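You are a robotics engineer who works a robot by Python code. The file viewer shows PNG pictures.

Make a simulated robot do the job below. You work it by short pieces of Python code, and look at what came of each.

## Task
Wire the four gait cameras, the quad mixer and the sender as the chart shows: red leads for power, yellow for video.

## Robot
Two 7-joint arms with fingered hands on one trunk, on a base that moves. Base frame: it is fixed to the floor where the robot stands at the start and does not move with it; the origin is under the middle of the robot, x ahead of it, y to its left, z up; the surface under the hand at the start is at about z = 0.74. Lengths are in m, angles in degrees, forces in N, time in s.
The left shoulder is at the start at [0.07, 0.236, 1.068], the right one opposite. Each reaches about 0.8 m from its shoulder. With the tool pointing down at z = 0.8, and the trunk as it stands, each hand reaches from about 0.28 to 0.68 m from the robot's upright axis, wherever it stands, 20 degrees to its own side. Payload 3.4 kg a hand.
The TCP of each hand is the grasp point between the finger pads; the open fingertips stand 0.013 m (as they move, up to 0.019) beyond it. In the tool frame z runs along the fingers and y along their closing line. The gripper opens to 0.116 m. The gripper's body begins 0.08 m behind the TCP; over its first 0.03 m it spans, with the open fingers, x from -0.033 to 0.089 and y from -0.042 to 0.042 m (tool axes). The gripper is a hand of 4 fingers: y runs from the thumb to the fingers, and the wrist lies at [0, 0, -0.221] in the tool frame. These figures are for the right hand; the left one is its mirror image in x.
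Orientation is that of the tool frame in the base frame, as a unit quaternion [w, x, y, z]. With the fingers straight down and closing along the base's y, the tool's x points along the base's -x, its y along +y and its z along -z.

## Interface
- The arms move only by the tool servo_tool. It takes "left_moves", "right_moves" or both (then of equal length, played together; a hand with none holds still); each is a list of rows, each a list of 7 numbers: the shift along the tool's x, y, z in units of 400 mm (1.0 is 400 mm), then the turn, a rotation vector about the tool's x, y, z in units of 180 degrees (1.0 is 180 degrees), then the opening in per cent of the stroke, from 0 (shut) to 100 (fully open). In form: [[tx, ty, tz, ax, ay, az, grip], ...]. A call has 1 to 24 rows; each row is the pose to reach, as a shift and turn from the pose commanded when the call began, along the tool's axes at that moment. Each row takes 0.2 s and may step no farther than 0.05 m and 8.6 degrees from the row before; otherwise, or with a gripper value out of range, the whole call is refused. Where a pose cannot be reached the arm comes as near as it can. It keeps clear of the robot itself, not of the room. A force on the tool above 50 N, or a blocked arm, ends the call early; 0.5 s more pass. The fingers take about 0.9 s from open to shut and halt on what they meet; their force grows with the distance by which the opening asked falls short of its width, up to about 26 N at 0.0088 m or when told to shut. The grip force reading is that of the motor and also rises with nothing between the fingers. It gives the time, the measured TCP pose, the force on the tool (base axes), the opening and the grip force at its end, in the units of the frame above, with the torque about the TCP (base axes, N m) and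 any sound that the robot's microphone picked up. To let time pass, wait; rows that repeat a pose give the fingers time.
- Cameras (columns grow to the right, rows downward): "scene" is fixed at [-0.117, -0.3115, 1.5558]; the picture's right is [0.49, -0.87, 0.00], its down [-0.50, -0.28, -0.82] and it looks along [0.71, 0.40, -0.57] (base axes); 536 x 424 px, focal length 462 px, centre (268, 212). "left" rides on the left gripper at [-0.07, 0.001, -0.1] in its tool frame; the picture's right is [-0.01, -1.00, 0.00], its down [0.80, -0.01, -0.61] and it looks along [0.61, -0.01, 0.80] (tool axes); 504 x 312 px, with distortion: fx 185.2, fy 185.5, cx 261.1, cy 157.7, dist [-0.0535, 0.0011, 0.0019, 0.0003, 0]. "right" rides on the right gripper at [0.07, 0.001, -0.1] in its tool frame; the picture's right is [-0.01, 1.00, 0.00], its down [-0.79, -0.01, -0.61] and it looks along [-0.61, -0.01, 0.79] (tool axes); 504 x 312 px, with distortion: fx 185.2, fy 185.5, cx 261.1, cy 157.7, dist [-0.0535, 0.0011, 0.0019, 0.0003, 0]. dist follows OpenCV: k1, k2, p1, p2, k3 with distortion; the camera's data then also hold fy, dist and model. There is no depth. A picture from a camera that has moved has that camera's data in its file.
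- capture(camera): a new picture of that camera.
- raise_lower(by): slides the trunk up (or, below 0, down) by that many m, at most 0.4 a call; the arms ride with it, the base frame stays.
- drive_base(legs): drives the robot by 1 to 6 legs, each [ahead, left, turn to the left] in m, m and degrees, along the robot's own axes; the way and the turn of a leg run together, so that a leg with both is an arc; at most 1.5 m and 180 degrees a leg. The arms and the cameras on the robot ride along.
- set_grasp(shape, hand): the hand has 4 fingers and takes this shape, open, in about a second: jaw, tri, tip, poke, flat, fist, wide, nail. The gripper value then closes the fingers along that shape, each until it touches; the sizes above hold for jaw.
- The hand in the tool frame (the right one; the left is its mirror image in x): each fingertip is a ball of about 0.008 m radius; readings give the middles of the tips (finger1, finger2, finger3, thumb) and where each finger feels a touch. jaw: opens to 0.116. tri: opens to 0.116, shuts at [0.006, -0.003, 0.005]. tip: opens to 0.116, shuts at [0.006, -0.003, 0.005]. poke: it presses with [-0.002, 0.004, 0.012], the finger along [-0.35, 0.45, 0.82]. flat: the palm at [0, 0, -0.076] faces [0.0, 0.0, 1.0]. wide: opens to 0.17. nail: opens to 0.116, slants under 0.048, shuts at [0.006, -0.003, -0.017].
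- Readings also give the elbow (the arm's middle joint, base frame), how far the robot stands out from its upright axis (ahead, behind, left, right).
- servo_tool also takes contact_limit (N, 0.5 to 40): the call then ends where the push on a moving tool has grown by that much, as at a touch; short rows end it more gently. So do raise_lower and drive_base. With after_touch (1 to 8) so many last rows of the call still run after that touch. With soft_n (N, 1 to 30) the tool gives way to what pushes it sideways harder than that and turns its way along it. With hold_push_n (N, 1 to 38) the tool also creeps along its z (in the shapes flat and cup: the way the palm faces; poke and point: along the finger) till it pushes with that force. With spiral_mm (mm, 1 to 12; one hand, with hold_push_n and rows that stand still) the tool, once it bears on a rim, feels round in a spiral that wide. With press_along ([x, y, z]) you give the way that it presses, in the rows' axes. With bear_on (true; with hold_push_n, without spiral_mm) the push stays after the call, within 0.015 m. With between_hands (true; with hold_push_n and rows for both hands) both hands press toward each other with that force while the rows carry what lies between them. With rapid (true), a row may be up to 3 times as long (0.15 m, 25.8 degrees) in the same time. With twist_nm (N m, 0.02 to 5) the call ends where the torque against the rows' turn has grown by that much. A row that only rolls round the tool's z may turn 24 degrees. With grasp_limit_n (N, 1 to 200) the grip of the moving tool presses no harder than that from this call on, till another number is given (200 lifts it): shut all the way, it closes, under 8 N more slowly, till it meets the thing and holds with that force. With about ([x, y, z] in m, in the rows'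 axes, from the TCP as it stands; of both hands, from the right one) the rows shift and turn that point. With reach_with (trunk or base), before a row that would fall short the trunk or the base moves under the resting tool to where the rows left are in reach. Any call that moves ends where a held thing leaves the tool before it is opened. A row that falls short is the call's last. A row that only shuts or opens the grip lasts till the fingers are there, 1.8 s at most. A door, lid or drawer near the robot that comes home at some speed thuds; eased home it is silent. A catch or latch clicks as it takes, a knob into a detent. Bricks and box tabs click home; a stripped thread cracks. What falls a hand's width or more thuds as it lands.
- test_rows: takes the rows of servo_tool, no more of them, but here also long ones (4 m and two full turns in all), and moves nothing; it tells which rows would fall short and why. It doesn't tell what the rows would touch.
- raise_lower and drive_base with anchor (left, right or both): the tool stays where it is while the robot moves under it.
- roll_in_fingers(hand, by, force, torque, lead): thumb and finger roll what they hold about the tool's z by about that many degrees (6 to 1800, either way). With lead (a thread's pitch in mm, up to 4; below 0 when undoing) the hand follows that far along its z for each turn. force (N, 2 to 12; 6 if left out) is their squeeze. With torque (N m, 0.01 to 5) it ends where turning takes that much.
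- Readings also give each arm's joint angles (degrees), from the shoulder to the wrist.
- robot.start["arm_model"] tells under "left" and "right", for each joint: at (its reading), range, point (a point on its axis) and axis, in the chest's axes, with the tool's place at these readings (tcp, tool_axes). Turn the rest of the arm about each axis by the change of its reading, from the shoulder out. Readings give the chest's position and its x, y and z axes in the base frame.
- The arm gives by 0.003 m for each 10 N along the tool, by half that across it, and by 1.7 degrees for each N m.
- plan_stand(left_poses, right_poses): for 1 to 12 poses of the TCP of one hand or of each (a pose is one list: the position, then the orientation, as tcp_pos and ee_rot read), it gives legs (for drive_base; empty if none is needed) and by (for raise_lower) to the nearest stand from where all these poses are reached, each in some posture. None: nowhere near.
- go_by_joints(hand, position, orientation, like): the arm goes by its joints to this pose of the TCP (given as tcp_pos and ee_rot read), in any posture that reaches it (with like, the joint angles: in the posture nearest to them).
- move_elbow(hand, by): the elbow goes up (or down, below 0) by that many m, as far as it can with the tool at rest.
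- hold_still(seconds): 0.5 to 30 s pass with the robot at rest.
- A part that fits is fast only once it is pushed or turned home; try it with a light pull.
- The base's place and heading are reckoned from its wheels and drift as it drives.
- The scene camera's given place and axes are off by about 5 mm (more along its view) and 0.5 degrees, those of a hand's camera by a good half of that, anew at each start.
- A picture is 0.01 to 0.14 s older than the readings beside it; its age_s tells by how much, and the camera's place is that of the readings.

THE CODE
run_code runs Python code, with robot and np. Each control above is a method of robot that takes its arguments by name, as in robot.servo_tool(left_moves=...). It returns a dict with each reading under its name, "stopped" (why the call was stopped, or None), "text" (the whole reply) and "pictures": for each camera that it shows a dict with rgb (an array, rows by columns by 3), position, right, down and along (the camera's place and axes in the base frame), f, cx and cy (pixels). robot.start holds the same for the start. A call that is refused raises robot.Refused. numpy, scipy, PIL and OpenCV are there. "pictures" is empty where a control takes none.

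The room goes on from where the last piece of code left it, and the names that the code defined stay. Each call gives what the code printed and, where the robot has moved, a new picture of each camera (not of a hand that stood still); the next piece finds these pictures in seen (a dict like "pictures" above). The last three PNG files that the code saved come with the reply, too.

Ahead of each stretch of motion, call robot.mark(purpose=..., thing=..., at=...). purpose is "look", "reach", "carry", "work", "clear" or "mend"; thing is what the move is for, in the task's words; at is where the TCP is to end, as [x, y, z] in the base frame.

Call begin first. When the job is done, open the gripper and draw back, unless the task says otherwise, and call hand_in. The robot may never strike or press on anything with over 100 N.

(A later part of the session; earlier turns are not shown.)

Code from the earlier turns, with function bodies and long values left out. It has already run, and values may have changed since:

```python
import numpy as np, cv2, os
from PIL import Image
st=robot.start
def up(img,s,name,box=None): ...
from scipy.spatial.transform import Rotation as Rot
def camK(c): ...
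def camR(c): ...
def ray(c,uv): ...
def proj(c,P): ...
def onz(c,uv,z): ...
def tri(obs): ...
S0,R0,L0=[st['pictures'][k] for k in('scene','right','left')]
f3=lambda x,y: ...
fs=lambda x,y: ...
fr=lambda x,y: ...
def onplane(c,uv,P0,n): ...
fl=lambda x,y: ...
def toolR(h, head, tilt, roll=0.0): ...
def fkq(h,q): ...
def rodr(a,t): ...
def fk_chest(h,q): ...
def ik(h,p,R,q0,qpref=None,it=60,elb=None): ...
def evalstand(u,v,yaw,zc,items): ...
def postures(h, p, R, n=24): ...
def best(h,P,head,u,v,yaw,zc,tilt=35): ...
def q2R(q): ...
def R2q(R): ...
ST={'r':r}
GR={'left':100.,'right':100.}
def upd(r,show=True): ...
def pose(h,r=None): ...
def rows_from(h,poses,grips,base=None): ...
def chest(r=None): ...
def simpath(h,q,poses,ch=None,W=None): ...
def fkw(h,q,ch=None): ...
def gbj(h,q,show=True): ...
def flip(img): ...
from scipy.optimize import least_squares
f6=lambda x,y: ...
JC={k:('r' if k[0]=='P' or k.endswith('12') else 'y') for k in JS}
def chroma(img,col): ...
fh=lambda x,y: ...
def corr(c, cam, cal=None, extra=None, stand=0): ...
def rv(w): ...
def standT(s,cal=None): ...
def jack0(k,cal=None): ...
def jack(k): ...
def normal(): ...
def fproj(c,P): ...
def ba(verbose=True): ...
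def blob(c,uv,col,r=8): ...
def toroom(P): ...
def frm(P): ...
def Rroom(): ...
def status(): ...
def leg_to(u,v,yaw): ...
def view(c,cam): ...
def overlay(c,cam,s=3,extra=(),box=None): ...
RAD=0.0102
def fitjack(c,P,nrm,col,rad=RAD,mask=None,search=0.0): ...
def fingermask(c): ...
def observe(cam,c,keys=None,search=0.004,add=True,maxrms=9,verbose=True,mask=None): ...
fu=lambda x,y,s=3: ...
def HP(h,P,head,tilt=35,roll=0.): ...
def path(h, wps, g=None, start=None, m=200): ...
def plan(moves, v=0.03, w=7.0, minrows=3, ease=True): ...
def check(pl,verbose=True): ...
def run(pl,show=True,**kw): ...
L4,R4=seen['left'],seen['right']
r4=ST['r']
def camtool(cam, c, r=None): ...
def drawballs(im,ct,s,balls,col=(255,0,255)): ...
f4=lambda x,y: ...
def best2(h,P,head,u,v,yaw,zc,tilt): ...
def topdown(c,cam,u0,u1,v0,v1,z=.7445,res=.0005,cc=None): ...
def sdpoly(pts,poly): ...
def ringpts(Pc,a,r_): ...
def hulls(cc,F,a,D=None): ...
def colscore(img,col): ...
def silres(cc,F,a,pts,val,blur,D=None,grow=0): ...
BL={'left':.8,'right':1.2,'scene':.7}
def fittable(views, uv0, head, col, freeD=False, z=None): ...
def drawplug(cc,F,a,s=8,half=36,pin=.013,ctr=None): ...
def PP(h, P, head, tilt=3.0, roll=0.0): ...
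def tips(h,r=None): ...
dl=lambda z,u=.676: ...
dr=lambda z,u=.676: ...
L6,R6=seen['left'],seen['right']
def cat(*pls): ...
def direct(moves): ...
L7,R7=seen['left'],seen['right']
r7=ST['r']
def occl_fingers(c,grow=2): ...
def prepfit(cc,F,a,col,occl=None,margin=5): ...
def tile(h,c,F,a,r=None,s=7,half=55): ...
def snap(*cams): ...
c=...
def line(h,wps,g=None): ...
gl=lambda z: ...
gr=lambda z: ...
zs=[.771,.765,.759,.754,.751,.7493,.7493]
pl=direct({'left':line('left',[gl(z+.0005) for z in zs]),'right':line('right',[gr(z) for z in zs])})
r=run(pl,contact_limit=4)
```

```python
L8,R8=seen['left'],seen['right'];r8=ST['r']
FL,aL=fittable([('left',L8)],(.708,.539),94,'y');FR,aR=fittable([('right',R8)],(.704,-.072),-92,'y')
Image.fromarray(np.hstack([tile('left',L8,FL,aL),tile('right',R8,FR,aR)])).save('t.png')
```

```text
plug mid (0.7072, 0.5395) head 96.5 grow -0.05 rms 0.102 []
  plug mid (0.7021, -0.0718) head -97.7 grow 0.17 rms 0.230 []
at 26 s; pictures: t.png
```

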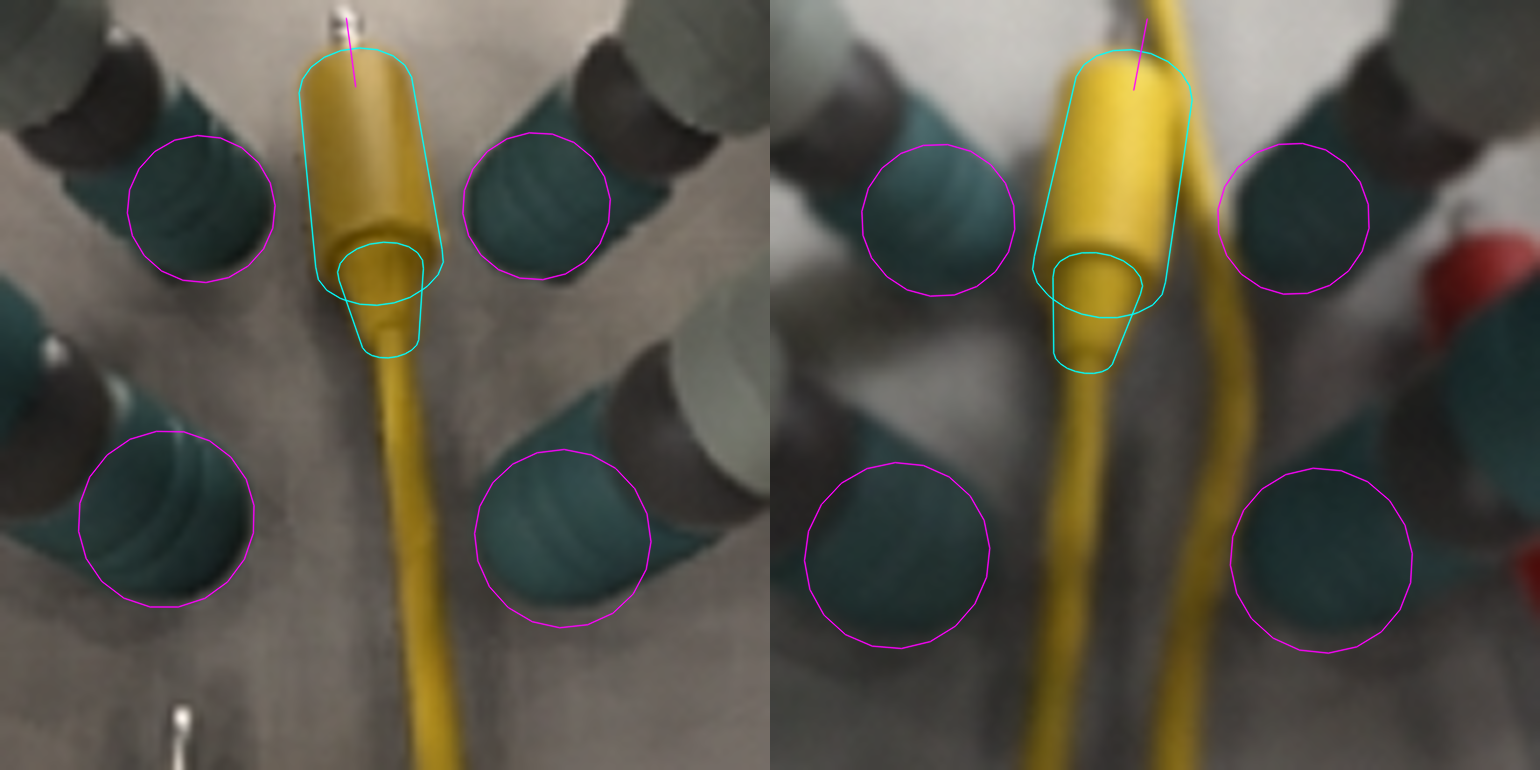

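```python
def shift(h,d,base=None):
    p,R=base or pose(h);return p+Rroom()@np.array(d,float),R
pl=direct({h:([shift(h,(0,0,.0003))]*3,[9,5,5]) for h in('left','right')})
robot.mark(purpose="reach",thing="first yellow lead, pinch both plugs",at=[float(x) for x in pose('right')[0]])
r=run(pl);print(r['left_fingertips'],r['right_fingertips'])
L9,R9=[robot.capture(camera=h)['pictures'][h] for h in('left','right')];r9=ST['r']
Image.fromarray(np.hstack([tile('left',L9,FL,aL),tile('right',R9,FR,aR)])).save('t.png')
```

```text
t 28.4 stopped: None | base [0.3015, 0.111, -10.4] chest [0.301, 0.1103, 1.2573] {'left_mean force': [0.11, -0.66, 0.53], 'left_touch': [None, [0.0186, 0.006, 0.0055], [0.0183, -0.0073, 0.0059], None], 'right_mean force': [0.36, 0.35, 1.57], 'right_touch': [None, [-0.0187, 0.006, 0.0049], [-0.019, -0.0068, 0.0054], None], "left joints allow a turn about the tool's z of": [200.0, -160.0], "right joints allow a turn about the tool's z of": [110.0, -220.0]}
  left uvz [0.7069 0.5117 0.7538] q [  5  22  -4  85  20 -86   2] elb [0.389 0.499 1.009] F [-0.9 -1.3  1.1] open 0.0096 gf 12.9
  right uvz [ 0.7023 -0.0446  0.753 ] q [  9  13 -20  87  13 -92  19] elb [ 0.408 -0.131  1.   ] F [0.2 0.7 2.2] open 0.0094 gf 11.5
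  miss left [ 0.3  0.2 -1.8] mm [-0.1  0.2 -0.1]
  miss right [ 0.4 -0.4 -1.3] mm [-0.1 -0.1 -0.2]
[[-0.0191, 0.0058, 0.0018], [0.0189, 0.0114, 0.004], [0.0184, -0.0118, 0.0047], [-0.0188, -0.008, 0.003]] [[0.0192, 0.0064, 0.0022], [-0.0187, 0.0113, 0.0038], [-0.0191, -0.0116, 0.0039], [0.0185, -0.0094, 0.0031]]
at 29 s; pictures: scene, right, left, t.png
```

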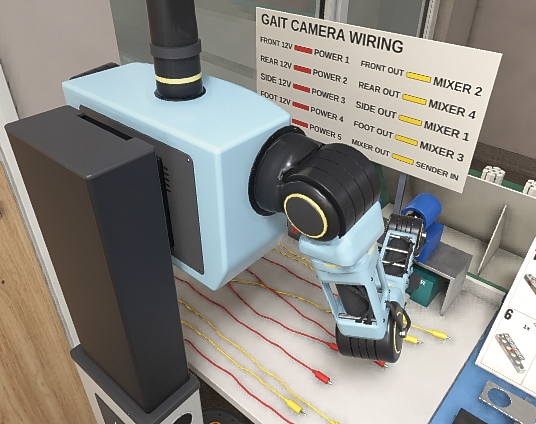

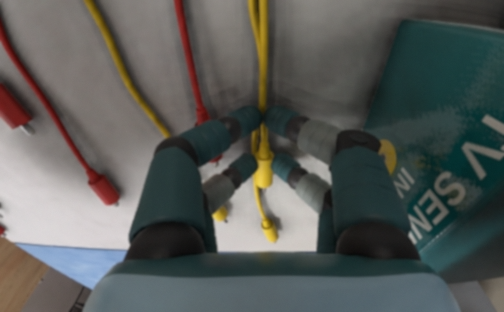

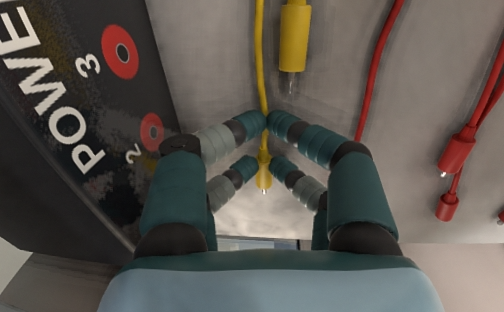

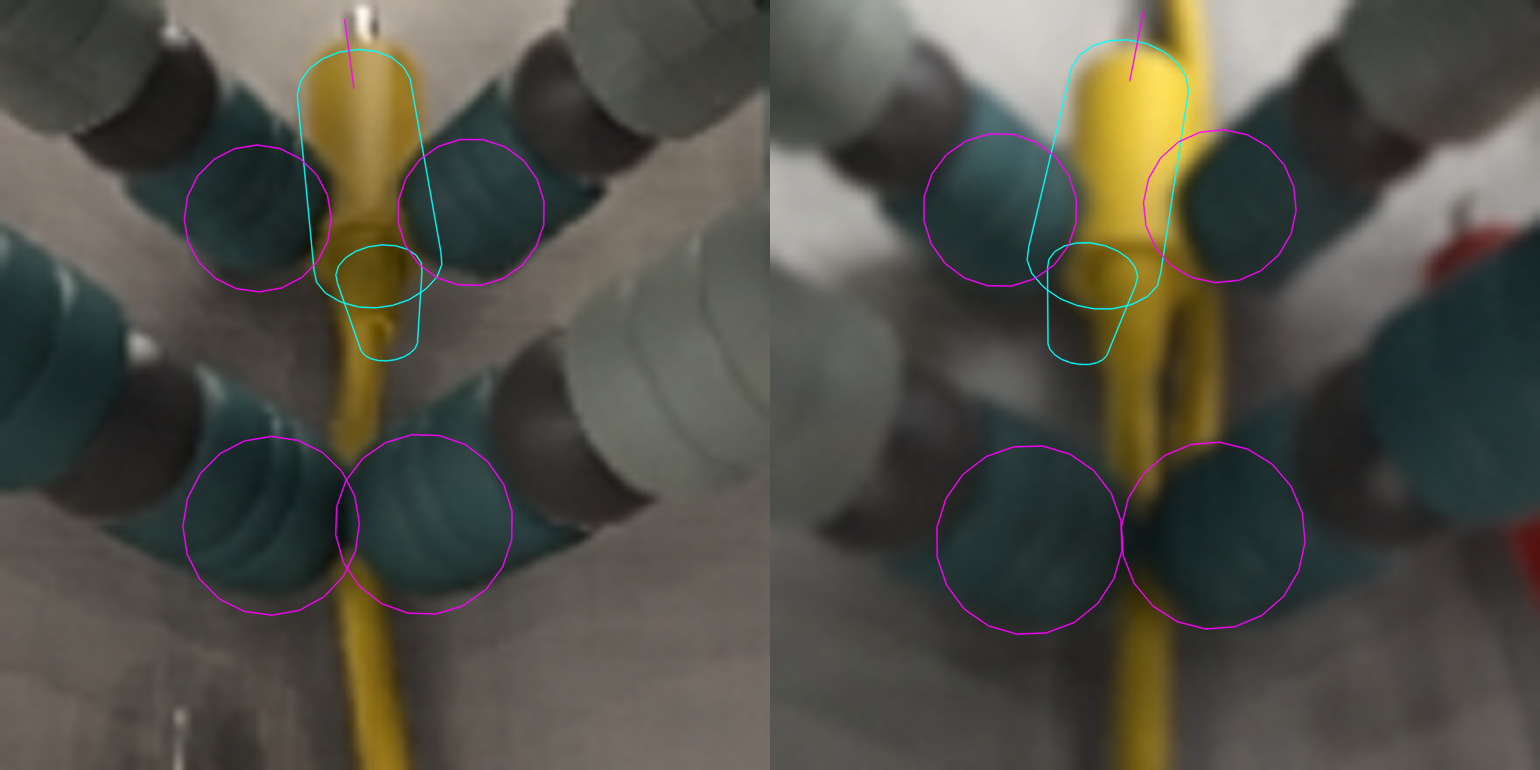

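```python
def J(k): return toroom(jack(k))
SI=J('SI');print(SI,J('MO'))
wl=[PP('left',(.703,.522,.772),88,2,-3),PP('left',(.690,.46,.805),62,2,-1),PP('left',(.680,.35,.81),22,2),PP('left',(.675,.25,.80),0,2)]
wr=[PP('right',(.700,-.060,.770),-88,2),PP('right',(.694,-.052,.790),-62,2),PP('right',(.695,-.043,.785),-22,2),PP('right',(.705,SI[1],SI[2]+.003),0,2)]
pl=plan({'left':line('left',wl),'right':line('right',wr)},v=.03,w=7)
if check(pl):
    robot.mark(purpose="carry",thing="yellow lead: right plug to SENDER IN, left plug toward MIXER OUT",at=[float(x) for x in wr[-1][0]])
    r=run(pl);print(r['left_fingertips'],r['right_fingertips'])
```

```text
[ 0.7677 -0.0399  0.7714] [0.7678 0.0853 0.7714]
  sim left 15 rows end q [ 16  18 -45 100  22 -97 -44] margins [ 69  41 102  37 139  17 128] err 0.0000 elbow v 0.46..0.51 zmin 1.01
  sim right 15 rows end q [ 15  32 -38  97  33 -87 -54] margins [ 74  36 109  43 131  17 118] err 0.0000 elbow v -0.21..-0.13 zmin 1.00
t 32.1 stopped: stopped in row 15 (left hand): the held thing left the tool; the commanded pose is now the measured one | base [0.3015, 0.111, -10.4] chest [0.3009, 0.1099, 1.2573] {'right_touch': [None, [-0.018, 0.0055, 0.0061], [-0.0182, -0.007, 0.007], None], "left joints allow a turn about the tool's z of": [160.0, -130.0], "right joints allow a turn about the tool's z of": [180.0, -140.0], 'stopped in row 15 (left hand)': 'the held thing left the tool; the commanded pose is now the measured one'}
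  left uvz [0.6571 0.2777 0.8084] q [ 14  21 -42 103  23 -98 -40] elb [0.422 0.476 1.012] F [ 0.1 -0.5 -0.1] open 0.005 gf 0.1
  right uvz [ 0.6814 -0.0383  0.7834] q [ 13  32 -37  99  32 -88 -48] elb [ 0.422 -0.205  1.031] F [ 0.9 -0.2 -0.4] open 0.008 gf 7.1
  miss left [ 1.3 27.7  4.1] mm [0.3 0.2 6.2]
  miss right [-4.4  1.5  4.7] mm [-0.2  0.1 -5.9]
[[-0.0186, 0.0108, 0.0048], [0.0188, 0.0111, 0.0049], [0.0192, -0.0099, 0.0042], [-0.0189, -0.0108, 0.0049]] [[0.0184, 0.0075, 0.0027], [-0.019, 0.0111, 0.0048], [-0.0193, -0.013, 0.0041], [0.0193, -0.0087, 0.0033]]
at 32 s; pictures: scene, right, left
```

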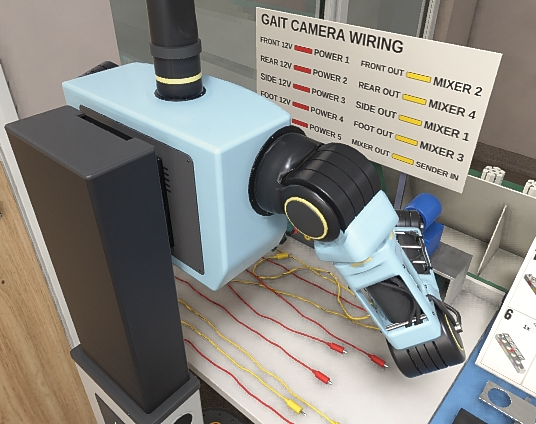

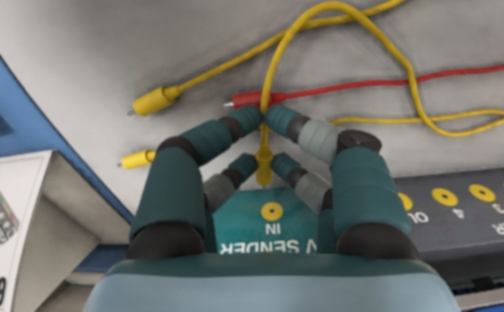

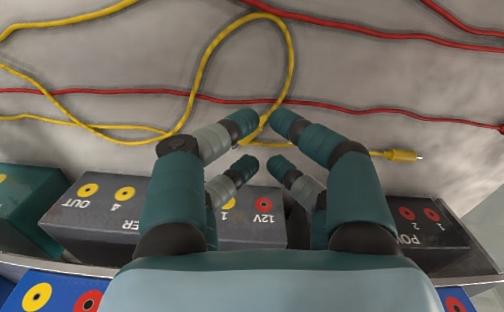

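```python
L10,R10=seen['left'],seen['right'];r10=ST['r']
def crop(c,x0,y0,x1,y1,s): return flip(cv2.resize(c['rgb'][y0:y1,x0:x1],None,fx=s,fy=s,interpolation=cv2.INTER_CUBIC))
Image.fromarray(np.hstack([crop(R9,215,80,315,230,7),crop(R10,215,80,315,230,7)])).save('t.png')
up(flip(L10['rgb']),3,'l.png');up(flip(R10['rgb']),3,'r.png')
print(r10['right_moment'],r9['right_moment'])
```

```text
[0.01, 0.0, -0.01] [-0.03, 0.0, -0.03]
at 32 s; pictures: t.png, l.png, r.png
```

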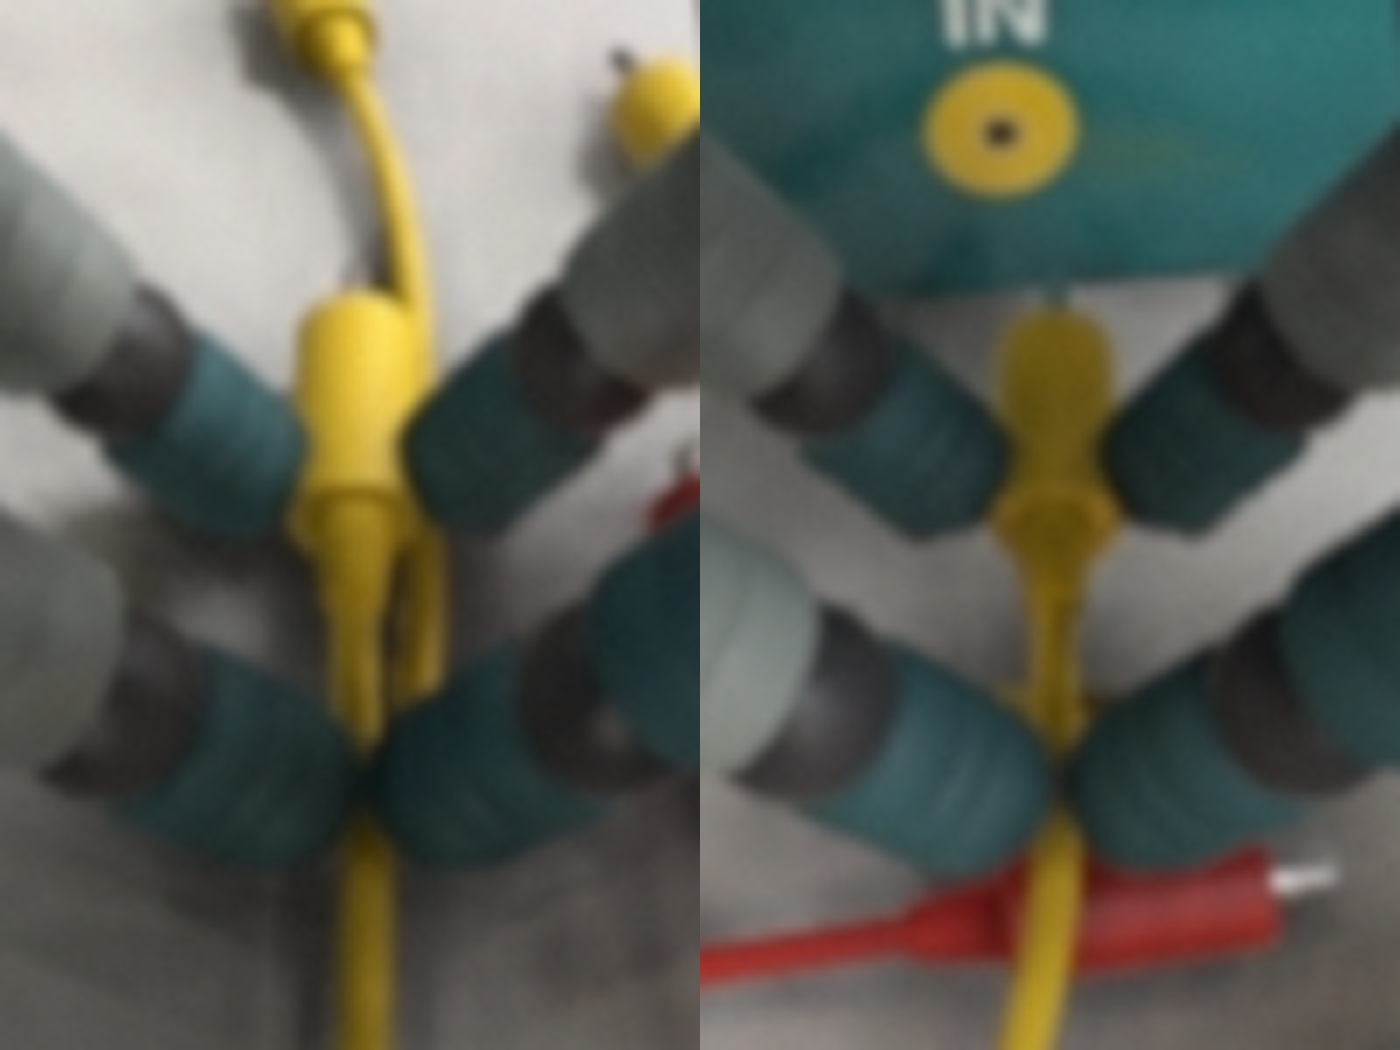

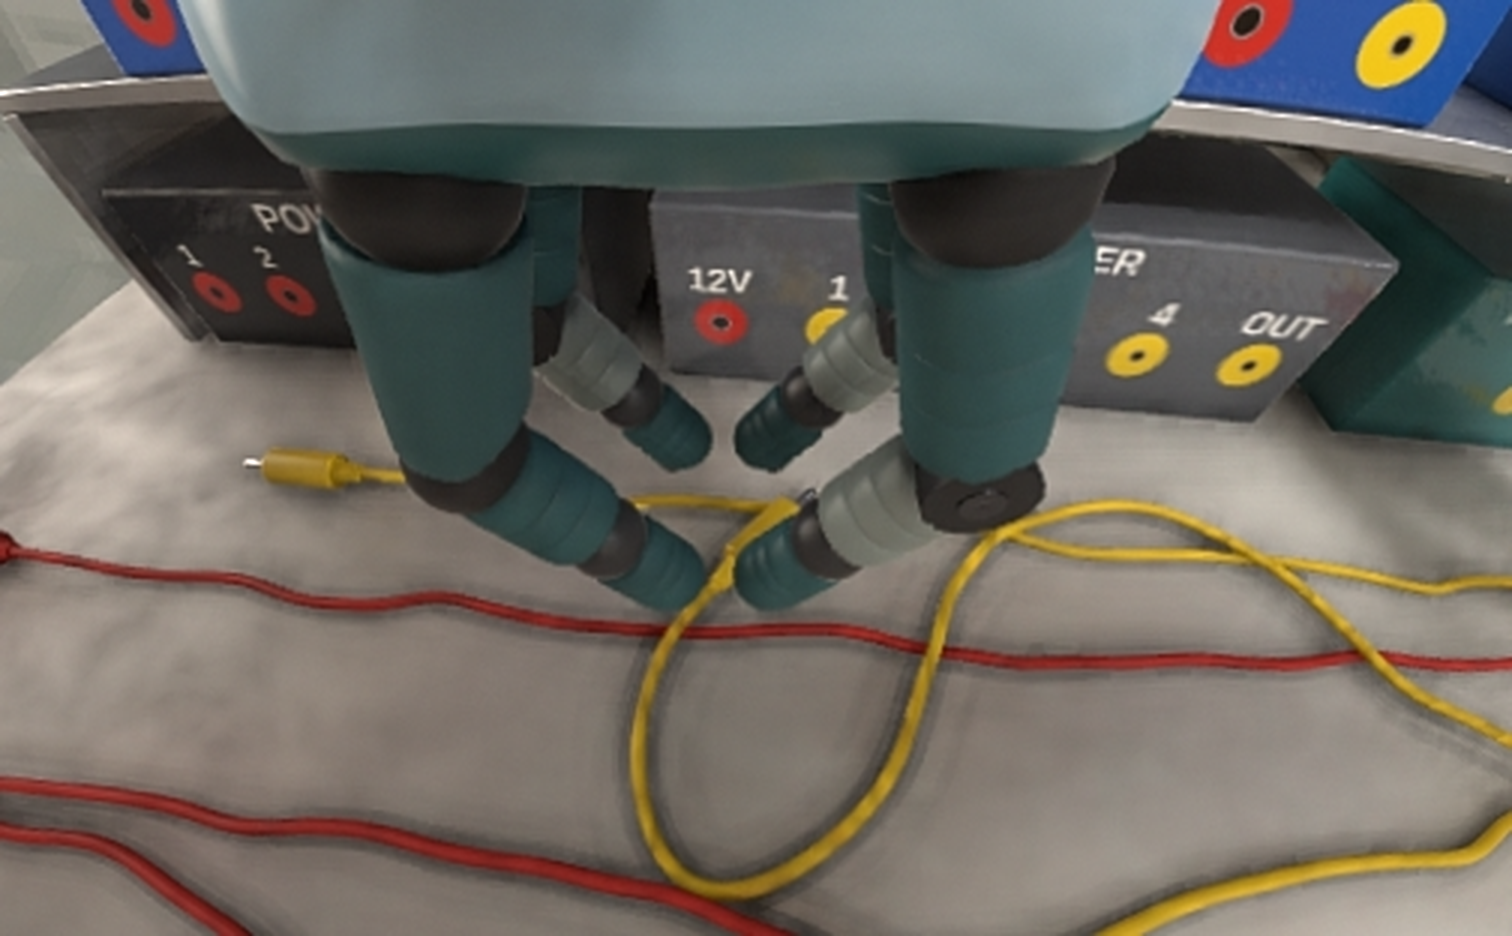

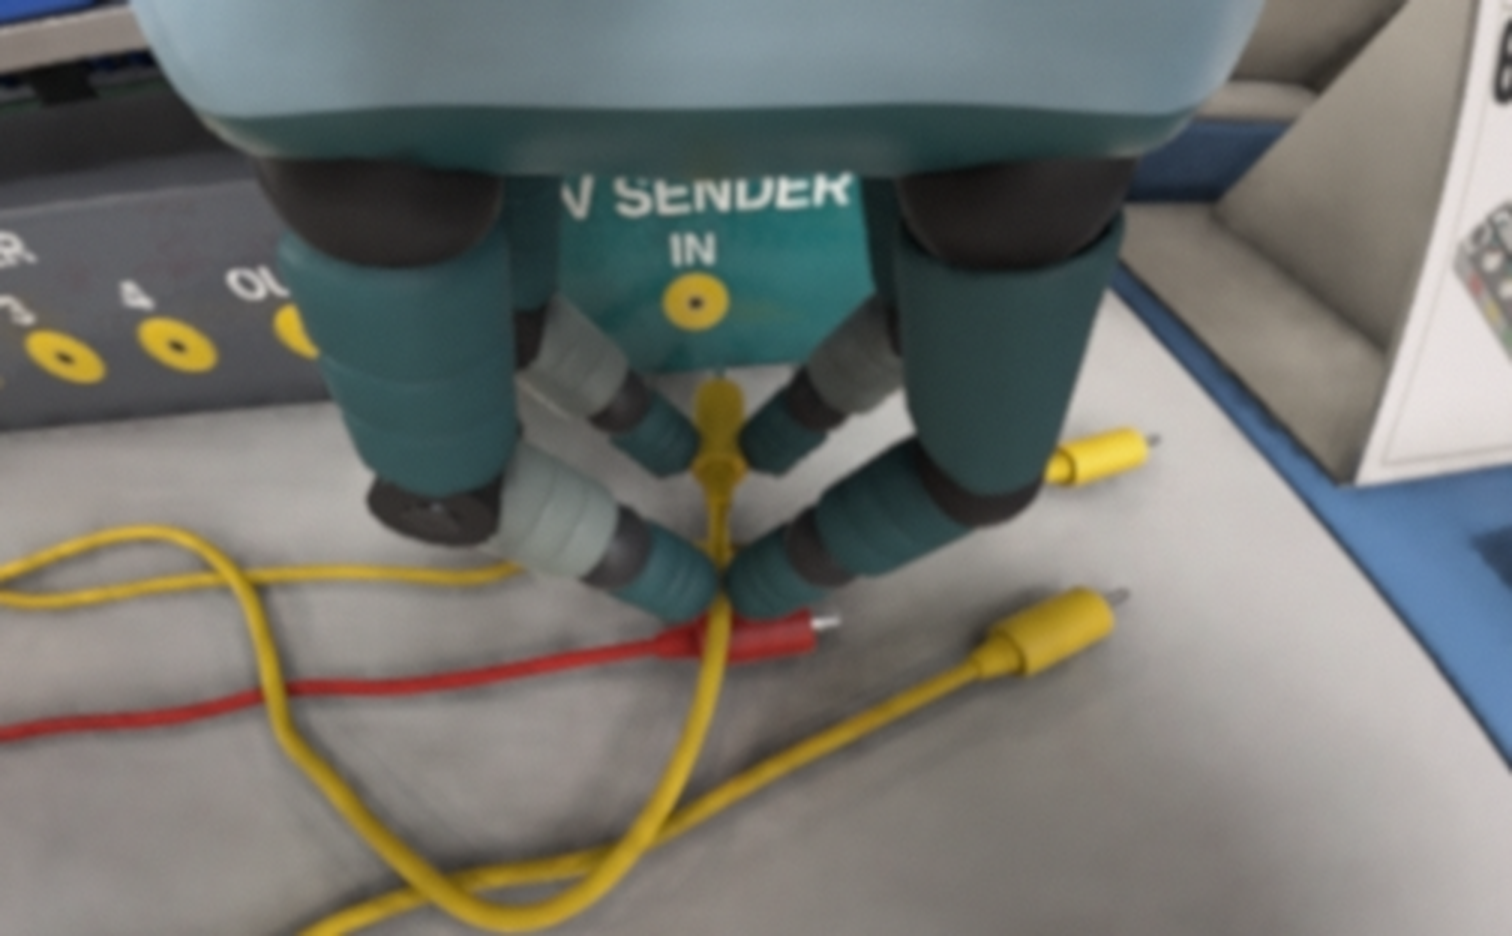

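```python
observe('left',L10,maxrms=12);observe('right',R10,maxrms=12);ba()
def fithand(h,c,r,col,x0=None,sz=.0015,verbose=True):
    # plug pose in the tool frame: x=[ahead of pinch to the front face, y, z at the pinch, yaw, pitch(tip down +), grow]
    ct=camtool(h,c,r);sg=1. if h=='left' else -1.
    tch=[t_ for t_ in (r.get(h+'_touch') or [None]*4)[1:3] if t_ is not None]
    zc=0.0075
    def un(x):
        a=np.array([sg*np.cos(x[3])*np.cos(x[4]),np.sin(x[3])*np.cos(x[4]),np.sin(x[4])]);return np.array([sg*.019,x[1],x[2]])+a*x[0],a
    x=np.array(x0 if x0 is not None else [.023,0,zc,0,-.03,0.])
    for mg in(7,4,4):
        F,a=un(x);pts,val,sd=prepfit(ct,F,a,col,margin=mg)
        def res(x):
            F,a=un(x);return np.r_[silres(ct,F,a,pts,val,BL[h]*(1.7 if mg==7 else 1),None,x[5]),(x[2]-zc)/sz*.4,x[5]*2]
        s=least_squares(res,x,x_scale=[.001,.001,.001,.03,.03,.3],loss='soft_l1',f_scale=.15,max_nfev=25);x=s.x
    if verbose:print('  in hand',h,'ahead %.1f y %.1f z %.1f yaw %.1f pitch(down) %.1f grow %.2f rms %.3f'%(*(x[:3]*1000),*np.degrees(x[3:5]),x[5],np.sqrt(np.mean(s.fun**2))),'touch',tch)
    return un(x)+(x,)
def handtile(h,c,r,F,a,s=8,half=45,jk=None):
    ct=camtool(h,c,r);ctr=np.array([263,175.]);im=flip(drawplug(ct,F,a,s,half,pin=.014,ctr=ctr))
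    if jk:
        cc=view(c,h);uv=fproj(cc,ringpts(jack(jk),normal(),RAD));cv2.polylines(im,[np.round(((uv-(ctr-half)+.5)*s-.5)*8).astype(np.int32)],True,(0,255,0),1,cv2.LINE_AA,3)
    return flip(im)
F1,a1,x1=fithand('right',R10,r10,'y');F2,a2,x2=fithand('left',L9,r9,'y');fithand('right',R10,r10,'y',sz=.01)
Image.fromarray(np.hstack([handtile('right',R10,r10,F1,a1,jk='SI'),handtile('left',L9,r9,F2,a2)])).save('t.png')
```

```text
left P1 d [ 2.1 -1.6] amp 79 rms 6.5 rad 0.0106 hole 70 OK
   left P2 d [ 0.9 -1.6] amp 76 rms 5.0 rad 0.0107 hole 76 OK
   left M12 d [-0.2 -1.4] amp 118 rms 6.9 rad 0.0106 hole 141 OK
   left M1 d [4.  2.7] amp 147 rms 24.3 rad 0.0054 hole -1 
   left M4 d [-0.3 -1.2] amp 158 rms 6.8 rad 0.0103 hole 120 OK
   left MO d [-0.5 -1.2] amp 160 rms 7.8 rad 0.0104 hole 123 OK
   left S12 d [-0.  -1.2] amp 228 rms 23.0 rad 0.0102 hole 210 OK
   left SO d [ 0.3 -0.9] amp 290 rms 8.5 rad 0.0106 hole 181 OK
   right M3 d [-2.5  1.1] amp 139 rms 7.8 rad 0.0104 hole 87 OK
   right M4 d [-2.2  0.9] amp 151 rms 7.4 rad 0.0103 hole 102 OK
   right MO d [3.9 2.2] amp 169 rms 28.0 rad 0.0050 hole 15 
   right SI d [-0.7  0.9] amp 136 rms 6.5 rad 0.0104 hole 92 OK
scene [-0.0055 -0.002   0.0061 -0.0027 -0.0078 -0.0082] +- [0.0033 0.0028 0.0019 0.0022 0.0028 0.002 ]
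left [-0.0012  0.0001 -0.0033 -0.0045  0.0006  0.0012] +- [0.0007 0.001  0.0008 0.0022 0.0017 0.0015]
right [-0.0019  0.001   0.0009 -0.0032 -0.0037  0.001 ] +- [0.0009 0.0011 0.0009 0.0022 0.0022 0.0016]
rack [ 0.7662  0.0073 -0.0002  0.7711  0.8789] +- [0.0011 0.0025 0.0003 0.0012 0.0012]
jv [ 0.537   0.4973  0.457   0.4169  0.3769  0.3018  0.257   0.217   0.177   0.1371  0.0921 -0.0331  0.4837  0.4396  0.3238  0.2798  0.1637  0.1201  0.0042
 -0.0395] +- 0.0009977204342408812
stand {1: array([-0.0041, -0.0057, -0.0079])} +- {1: array([0.001 , 0.0007, 0.0021])}
rms 0.4290640062614652
   left {} 8 rms 0.22
   left {'FO': (np.float64(0.7), np.float64(-0.8)), 'L9l': (np.float64(1.5), np.float64(1.7))} 6 rms 0.76
   right {'MO': (np.float64(-0.1), np.float64(2.8)), 'T12': (np.float64(0.1), np.float64(1.0)), 'SI': (np.float64(0.6), np.float64(1.4)), 'L10r': (np.float64(1.0), np.float64(1.4)), 'L8r': (np.float64(0.5), np.float64(1.6)), 'L6r': (np.float64(0.8), np.float64(2.2))} 6 rms 1.37
   left {} 1 rms 0.37
   right {} 2 rms 0.40
   left {} 2 rms 0.36
   left {'S12': (np.float64(-0.4), np.float64(1.3)), 'SO': (np.float64(-0.5), np.float64(0.9))} 7 rms 0.59
   right {} 3 rms 0.21
  in hand right ahead 20.4 y 0.3 z 8.4 yaw -0.6 pitch(down) 7.0 grow -0.68 rms 0.111 touch [[-0.018, 0.0055, 0.0061], [-0.0182, -0.007, 0.007]]
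  in hand left ahead 26.4 y -0.6 z 9.7 yaw -1.5 pitch(down) -0.7 grow -0.04 rms 0.148 touch [[0.0186, 0.006, 0.0055], [0.0183, -0.0073, 0.0059]]
  in hand right ahead 30.3 y 0.5 z 21.8 yaw -0.8 pitch(down) -2.6 grow -0.28 rms 0.107 touch [[-0.018, 0.0055, 0.0061], [-0.0182, -0.007, 0.007]]
at 32 s; pictures: t.png
```

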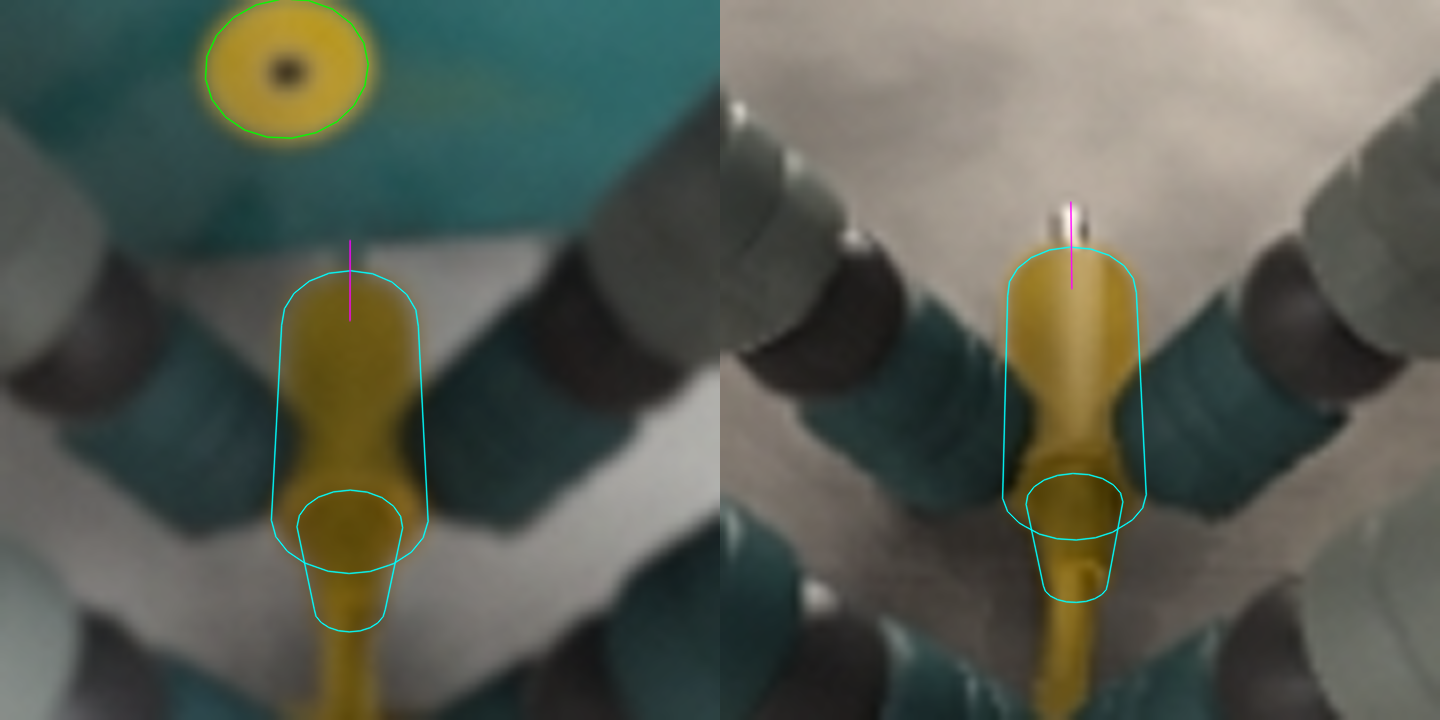

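```python
PINL={'y':.014,'r':.012}
def align(h,k,F,a,gap,dv=0.,dz=0.,roll=0.,tiltmin=2.5,tiltmax=12,yawfix=True):
    # tool pose with the pin tip `gap` before the jack (negative: inside)
    sg=1. if h=='left' else -1.;pit=np.degrees(np.arcsin(a[2]));tilt=np.clip(pit,tiltmin,tiltmax)
    nr=normal()@Rroom();hd=np.degrees(np.arctan2(nr[1],nr[0]))
    R=Rroom()@toolR(h,hd,tilt,roll)
    if yawfix:
        ar=(R@a)@Rroom();R=rv(np.array([0,0,np.radians(hd)-np.arctan2(ar[1],ar[0])]))@R
    T=F+a*PINL[JC[k]];tgt=jack(k)-normal()*gap+Rroom()@np.array([0,dv,dz])
    return tgt-R@T,R
F1,a1,x1=fithand('right',R10,r10,'y',sz=.0022)
tg=align('right','SI',F1,a1,.005,dz=.001)
pl=plan({'right':line('right',[tg])},v=.02,minrows=4);check(pl)
robot.mark(purpose="carry",thing="yellow lead: right plug to SENDER IN",at=[float(x) for x in tg[0]])
r=run(pl)
R11=robot.capture(camera='right')['pictures']['right'];r11=r
```

```text
in hand right ahead 22.1 y 0.3 z 10.4 yaw -0.6 pitch(down) 5.6 grow -0.60 rms 0.111 touch [[-0.018, 0.0055, 0.0061], [-0.0182, -0.007, 0.007]]
  sim right 4 rows end q [ 16  32 -39  95  32 -84 -55] margins [ 80  55 108  46 132  27 117] err 0.0000 elbow v -0.20..-0.20 zmin 1.03
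t 33.9 stopped: None | base [0.3015, 0.111, -10.4] chest [0.3005, 0.1102, 1.2575] {'right_touch': [None, [-0.0181, 0.0058, 0.0067], [-0.0178, -0.0078, 0.0083], None], "right joints allow a turn about the tool's z of": [180.0, -130.0]}
  left uvz [0.6588 0.2805 0.8098] q [ 14  21 -42 103  23 -98 -40] elb [0.42  0.479 1.011] F [-0.  -0.5 -0.5] open 0.0044 gf 0.1
  right uvz [ 0.7072 -0.0419  0.7788] q [ 16  32 -39  96  32 -84 -54] elb [ 0.429 -0.202  1.034] F [ 0.5 -1.   0. ] open 0.0056 gf 2.2
  miss right [ 0.2 -1.9 -1.8] mm [ 0.3  0.3 -0.6]
at 34 s; pictures: scene, right
```

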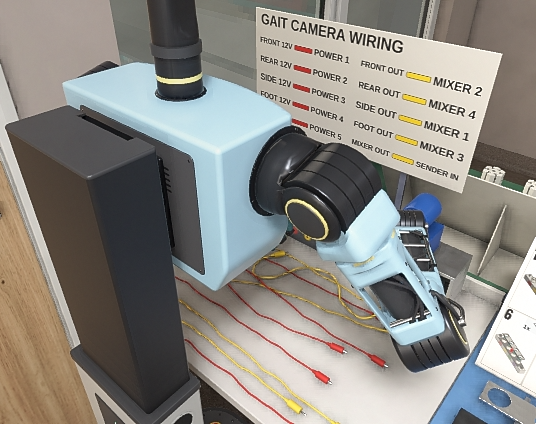

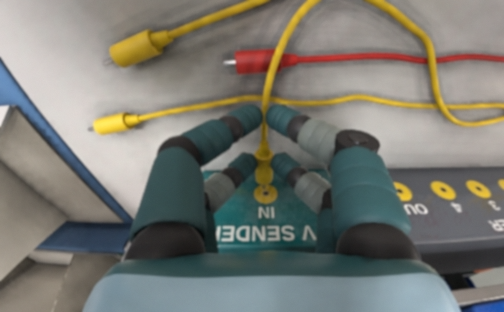

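```python
R11=seen['right']
F1,a1,x1=fithand('right',R11,r11,'y',x0=x1,sz=.0022)
def pinerr(h,c,r,F,a,k):
    p,R=pose(h,r);T=p+R@(F+a*PINL[JC[k]]);d=(T-jack(k))@Rroom();ar=(R@a)@Rroom()
    print('  pin - jack (u,v,z) mm',np.round(d*1000,1),'axis yaw %.1f up %.1f'%(np.degrees(np.arctan2(ar[1],ar[0])),np.degrees(np.arcsin(ar[2]))));return d
pinerr('right',R11,r11,F1,a1,'SI');observe('right',R11,add=False)
Image.fromarray(np.hstack([handtile('right',R11,r11,F1,a1,jk='SI'),crop(R11,218,130,308,220,8)])).save('t.png')
```

```text
in hand right ahead 10.3 y 2.1 z -10.3 yaw 2.1 pitch(down) -18.9 grow -1.71 rms 0.366 touch [[-0.0181, 0.0058, 0.0067], [-0.0178, -0.0078, 0.0083]]
  pin - jack (u,v,z) mm [-20.6   0.4  29.7] axis yaw 2.0 up 24.1
   right M3 d [ 0. -1.] amp 143 rms 9.4 rad 0.0105 hole 88 OK
   right M4 d [ 0.1 -1.1] amp 165 rms 8.8 rad 0.0104 hole 108 OK
   right MO d [ 3.4 -0.3] amp 154 rms 33.7 rad 0.0080 hole 37 
   right SI d [ 0.4 -1. ] amp 90 rms 17.4 rad 0.0106 hole 64
at 34 s; pictures: t.png
```

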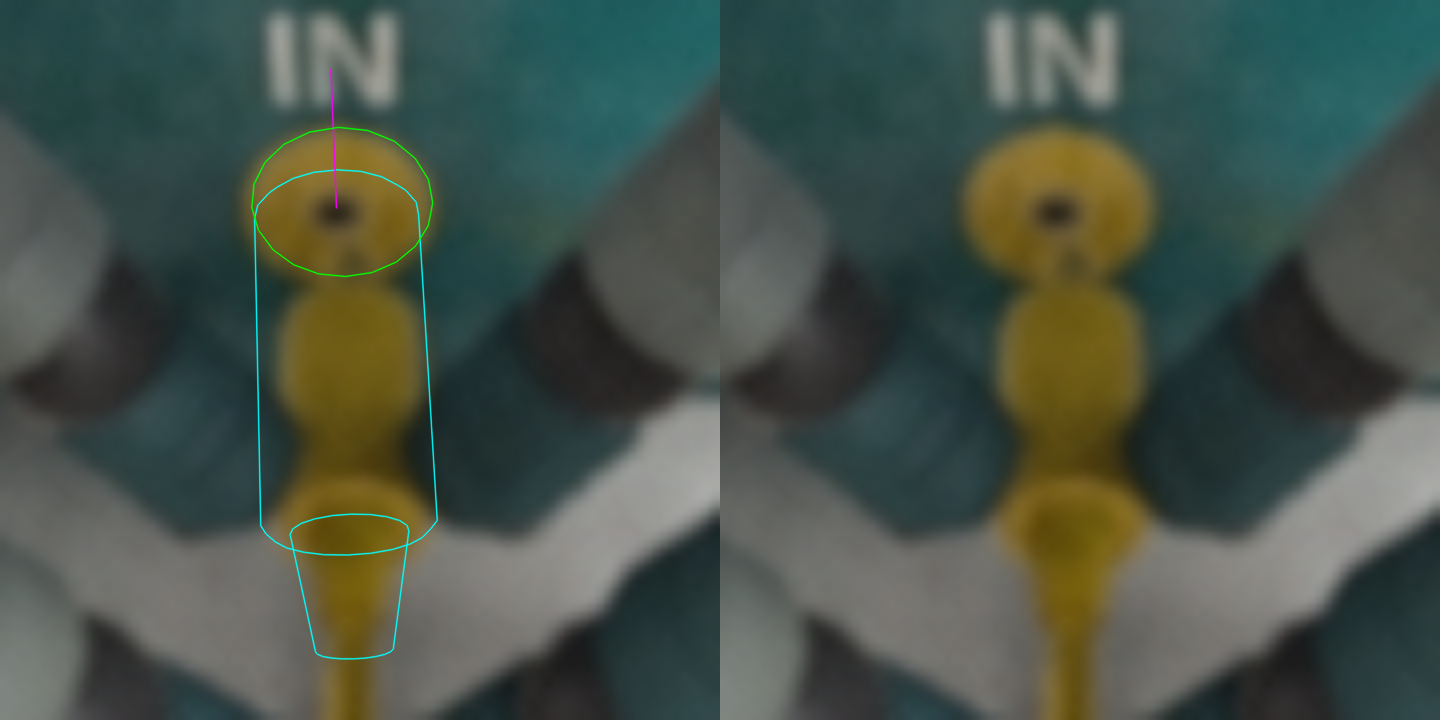

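```python
robot.mark(purpose="mend",thing="yellow lead: set the slipping right plug down to grip it anew",at=[float(x) for x in PP('right',(.716,-.042,.754),0,3)[0]])
ps=[PP('right',(.722,-.042,.764),0,4.5),PP('right',(.717,-.042,.7545),0,3),PP('right',(.716,-.042,.7535),0,3),PP('right',(.716,-.042,.7535),0,3),PP('right',(.715,-.042,.763),0,3),PP('right',(.714,-.042,.777),0,2.5),PP('right',(.714,-.042,.782),0,2)]
r=run(direct({'right':(ps,[5,5,10,22,30,40,50])}))
for h in('right','left'):
    r=upd(robot.set_grasp(shape='nail',hand=h),False);GR[h]=100.
status();print(r['left_fingertips'],r['right_fingertips'])
```

```text
t 36.6 stopped: None | base [0.3015, 0.111, -10.4] chest [0.3007, 0.1103, 1.2575] {"right joints allow a turn about the tool's z of": [190.0, -130.0]}
  left uvz [0.6588 0.2806 0.8097] q [ 14  21 -42 103  23 -98 -40] elb [0.419 0.48  1.01 ] F [0.4 0.1 0.2] open 0.0044 gf 0.0
  right uvz [ 0.6969 -0.0416  0.7859] q [ 16  33 -38  97  34 -88 -54] elb [ 0.429 -0.207  1.029] F [-0.8  0.5  0.3] open 0.0571 gf 0.0
  miss right [ 2.1  0.4 -0.4] mm [-0.1 -0.5  0.2]
t 38.7 stopped: None | base [0.3015, 0.111, -10.4] chest [0.3006, 0.1102, 1.2575] {}
  left uvz [0.6588 0.2805 0.8098] q [ 14  21 -42 103  23 -98 -40] elb [0.419 0.48  1.01 ] F [0.7 0.3 0.1] open 0.1148 gf 0.0
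  right uvz [ 0.6967 -0.0415  0.786 ] q [ 16  33 -38  97  34 -88 -54] elb [ 0.429 -0.207  1.029] F [-0.2 -0.4 -0.6] open 0.1155 gf 0.0
[[-0.0193, 0.0643, 0.0053], [0.0191, 0.0635, 0.0049], [0.0194, -0.0634, 0.0057], [-0.0189, -0.0649, 0.0044]] [[0.0179, 0.0659, 0.0045], [-0.0183, 0.066, 0.0046], [-0.0189, -0.0654, 0.0054], [0.0189, -0.0656, 0.0045]]
at 39 s; pictures: scene, right, left
```

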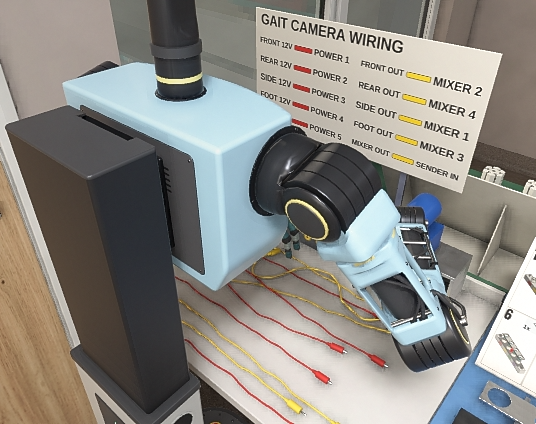

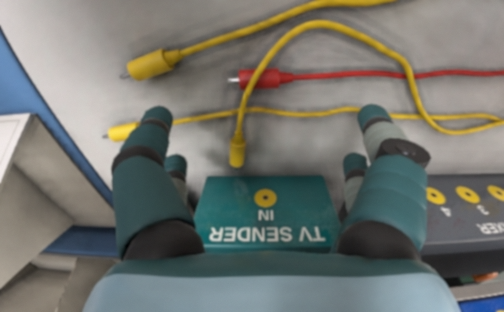

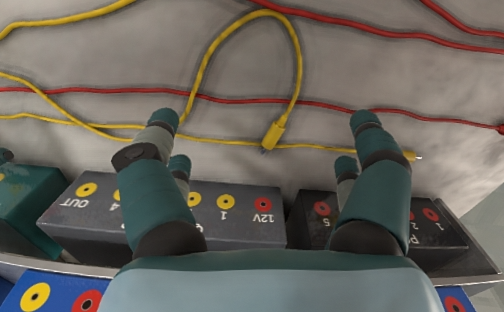

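```python
def guess(h,c,uv,z=.747): return toroom(onz(view(c,h),uv,z))
Lc,Rc=seen['left'],seen['right']
observe('left',Lc,maxrms=12,verbose=False);observe('right',Rc,maxrms=12,verbose=False);ba(False)
FL,aL=fittable([('left',Lc)],guess('left',Lc,(273,137)),-32,'y');FR,aR=fittable([('right',Rc)],guess('right',Rc,(237,154)),-5,'y')
Image.fromarray(np.hstack([drawplug(view(Lc,'left'),FL,aL),drawplug(view(Rc,'right'),FR,aR)])).save('t.png')
def hd(a): ar=a@Rroom();return np.degrees(np.arctan2(ar[1],ar[0]))
AH=.0205
def over(h,F,a,z,tilt=2.,roll=0.,dh=0.,ah=None,side=0.):
    P=toroom(F-a*(ah or AH)+side*np.cross([0,0,1.],a));return PP(h,(P[0],P[1],z),hd(a)+dh,tilt,roll)
pl=plan({'left':([over('left',FL,aL,.775)],[23]),'right':([over('right',FR,aR,.775)],[23])});check(pl)
```

```text
plug mid (0.6858, 0.2951) head -18.5 grow 0.13 rms 0.190 []
  plug mid (0.7303, -0.0661) head -8.6 grow -0.22 rms 0.069 []
  sim left 5 rows end q [ 16  28 -46  99  30 -89 -64] margins [ 80  45 101  42 134  18 108] err 0.0000 elbow v 0.48..0.51 zmin 1.01
  sim right 5 rows end q [ 16  32 -36  93  34 -87 -50] margins [ 82  55 109  48 130  28 118] err 0.0000 elbow v -0.21..-0.20 zmin 1.03
at 39 s; pictures: t.png
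```

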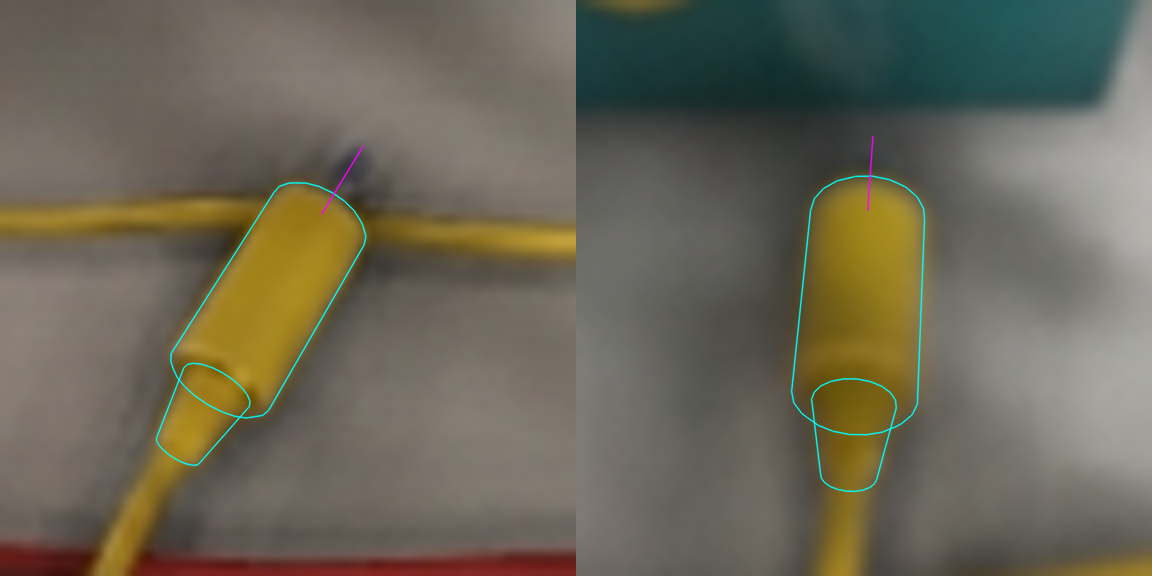

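```python
def dwell(pl,n=1): return {h:(list(ps)+[ps[-1]]*n,np.r_[g,[g[-1]]*n]) for h,(ps,g) in pl.items()}
robot.mark(purpose="mend",thing="yellow lead: reach for both plugs again",at=[float(x) for x in pl['right'][0][-1][0]])
r=run(dwell(pl,2));print(r['left_fingertips'],r['right_fingertips'])
```

```text
t 40.8 stopped: None | base [0.3015, 0.111, -10.4] chest [0.3006, 0.1104, 1.2575] {'left_mean force': [-0.06, -0.02, -0.07], 'right_mean force': [0.12, 0.02, 0.06], "left joints allow a turn about the tool's z of": [130.0, -160.0], "right joints allow a turn about the tool's z of": [190.0, -140.0]}
  left uvz [0.6613 0.3025 0.7782] q [ 16  28 -46 100  30 -88 -64] elb [0.427 0.511 1.02 ] F [0.9 0.7 0.6] open 0.0268 gf 0.1
  right uvz [ 0.7043 -0.0624  0.7804] q [ 16  32 -36  94  34 -87 -50] elb [ 0.429 -0.206  1.033] F [-0.3 -0.3  0.1] open 0.0274 gf 0.1
  miss left [-0.6 -0.6 -1.1] mm [-0.1 -0.  -0.2]
  miss right [-1.2  0.   1.1] mm [-0.   0.1  0. ]
[[-0.0193, 0.021, -0.018], [0.0188, 0.0211, -0.0171], [0.0186, -0.021, -0.0186], [-0.0188, -0.0212, -0.0166]] [[0.0186, 0.0204, -0.0172], [-0.019, 0.0214, -0.0175], [-0.0197, -0.022, -0.0171], [0.0186, -0.0221, -0.0173]]
at 41 s; pictures: scene, right, left
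```

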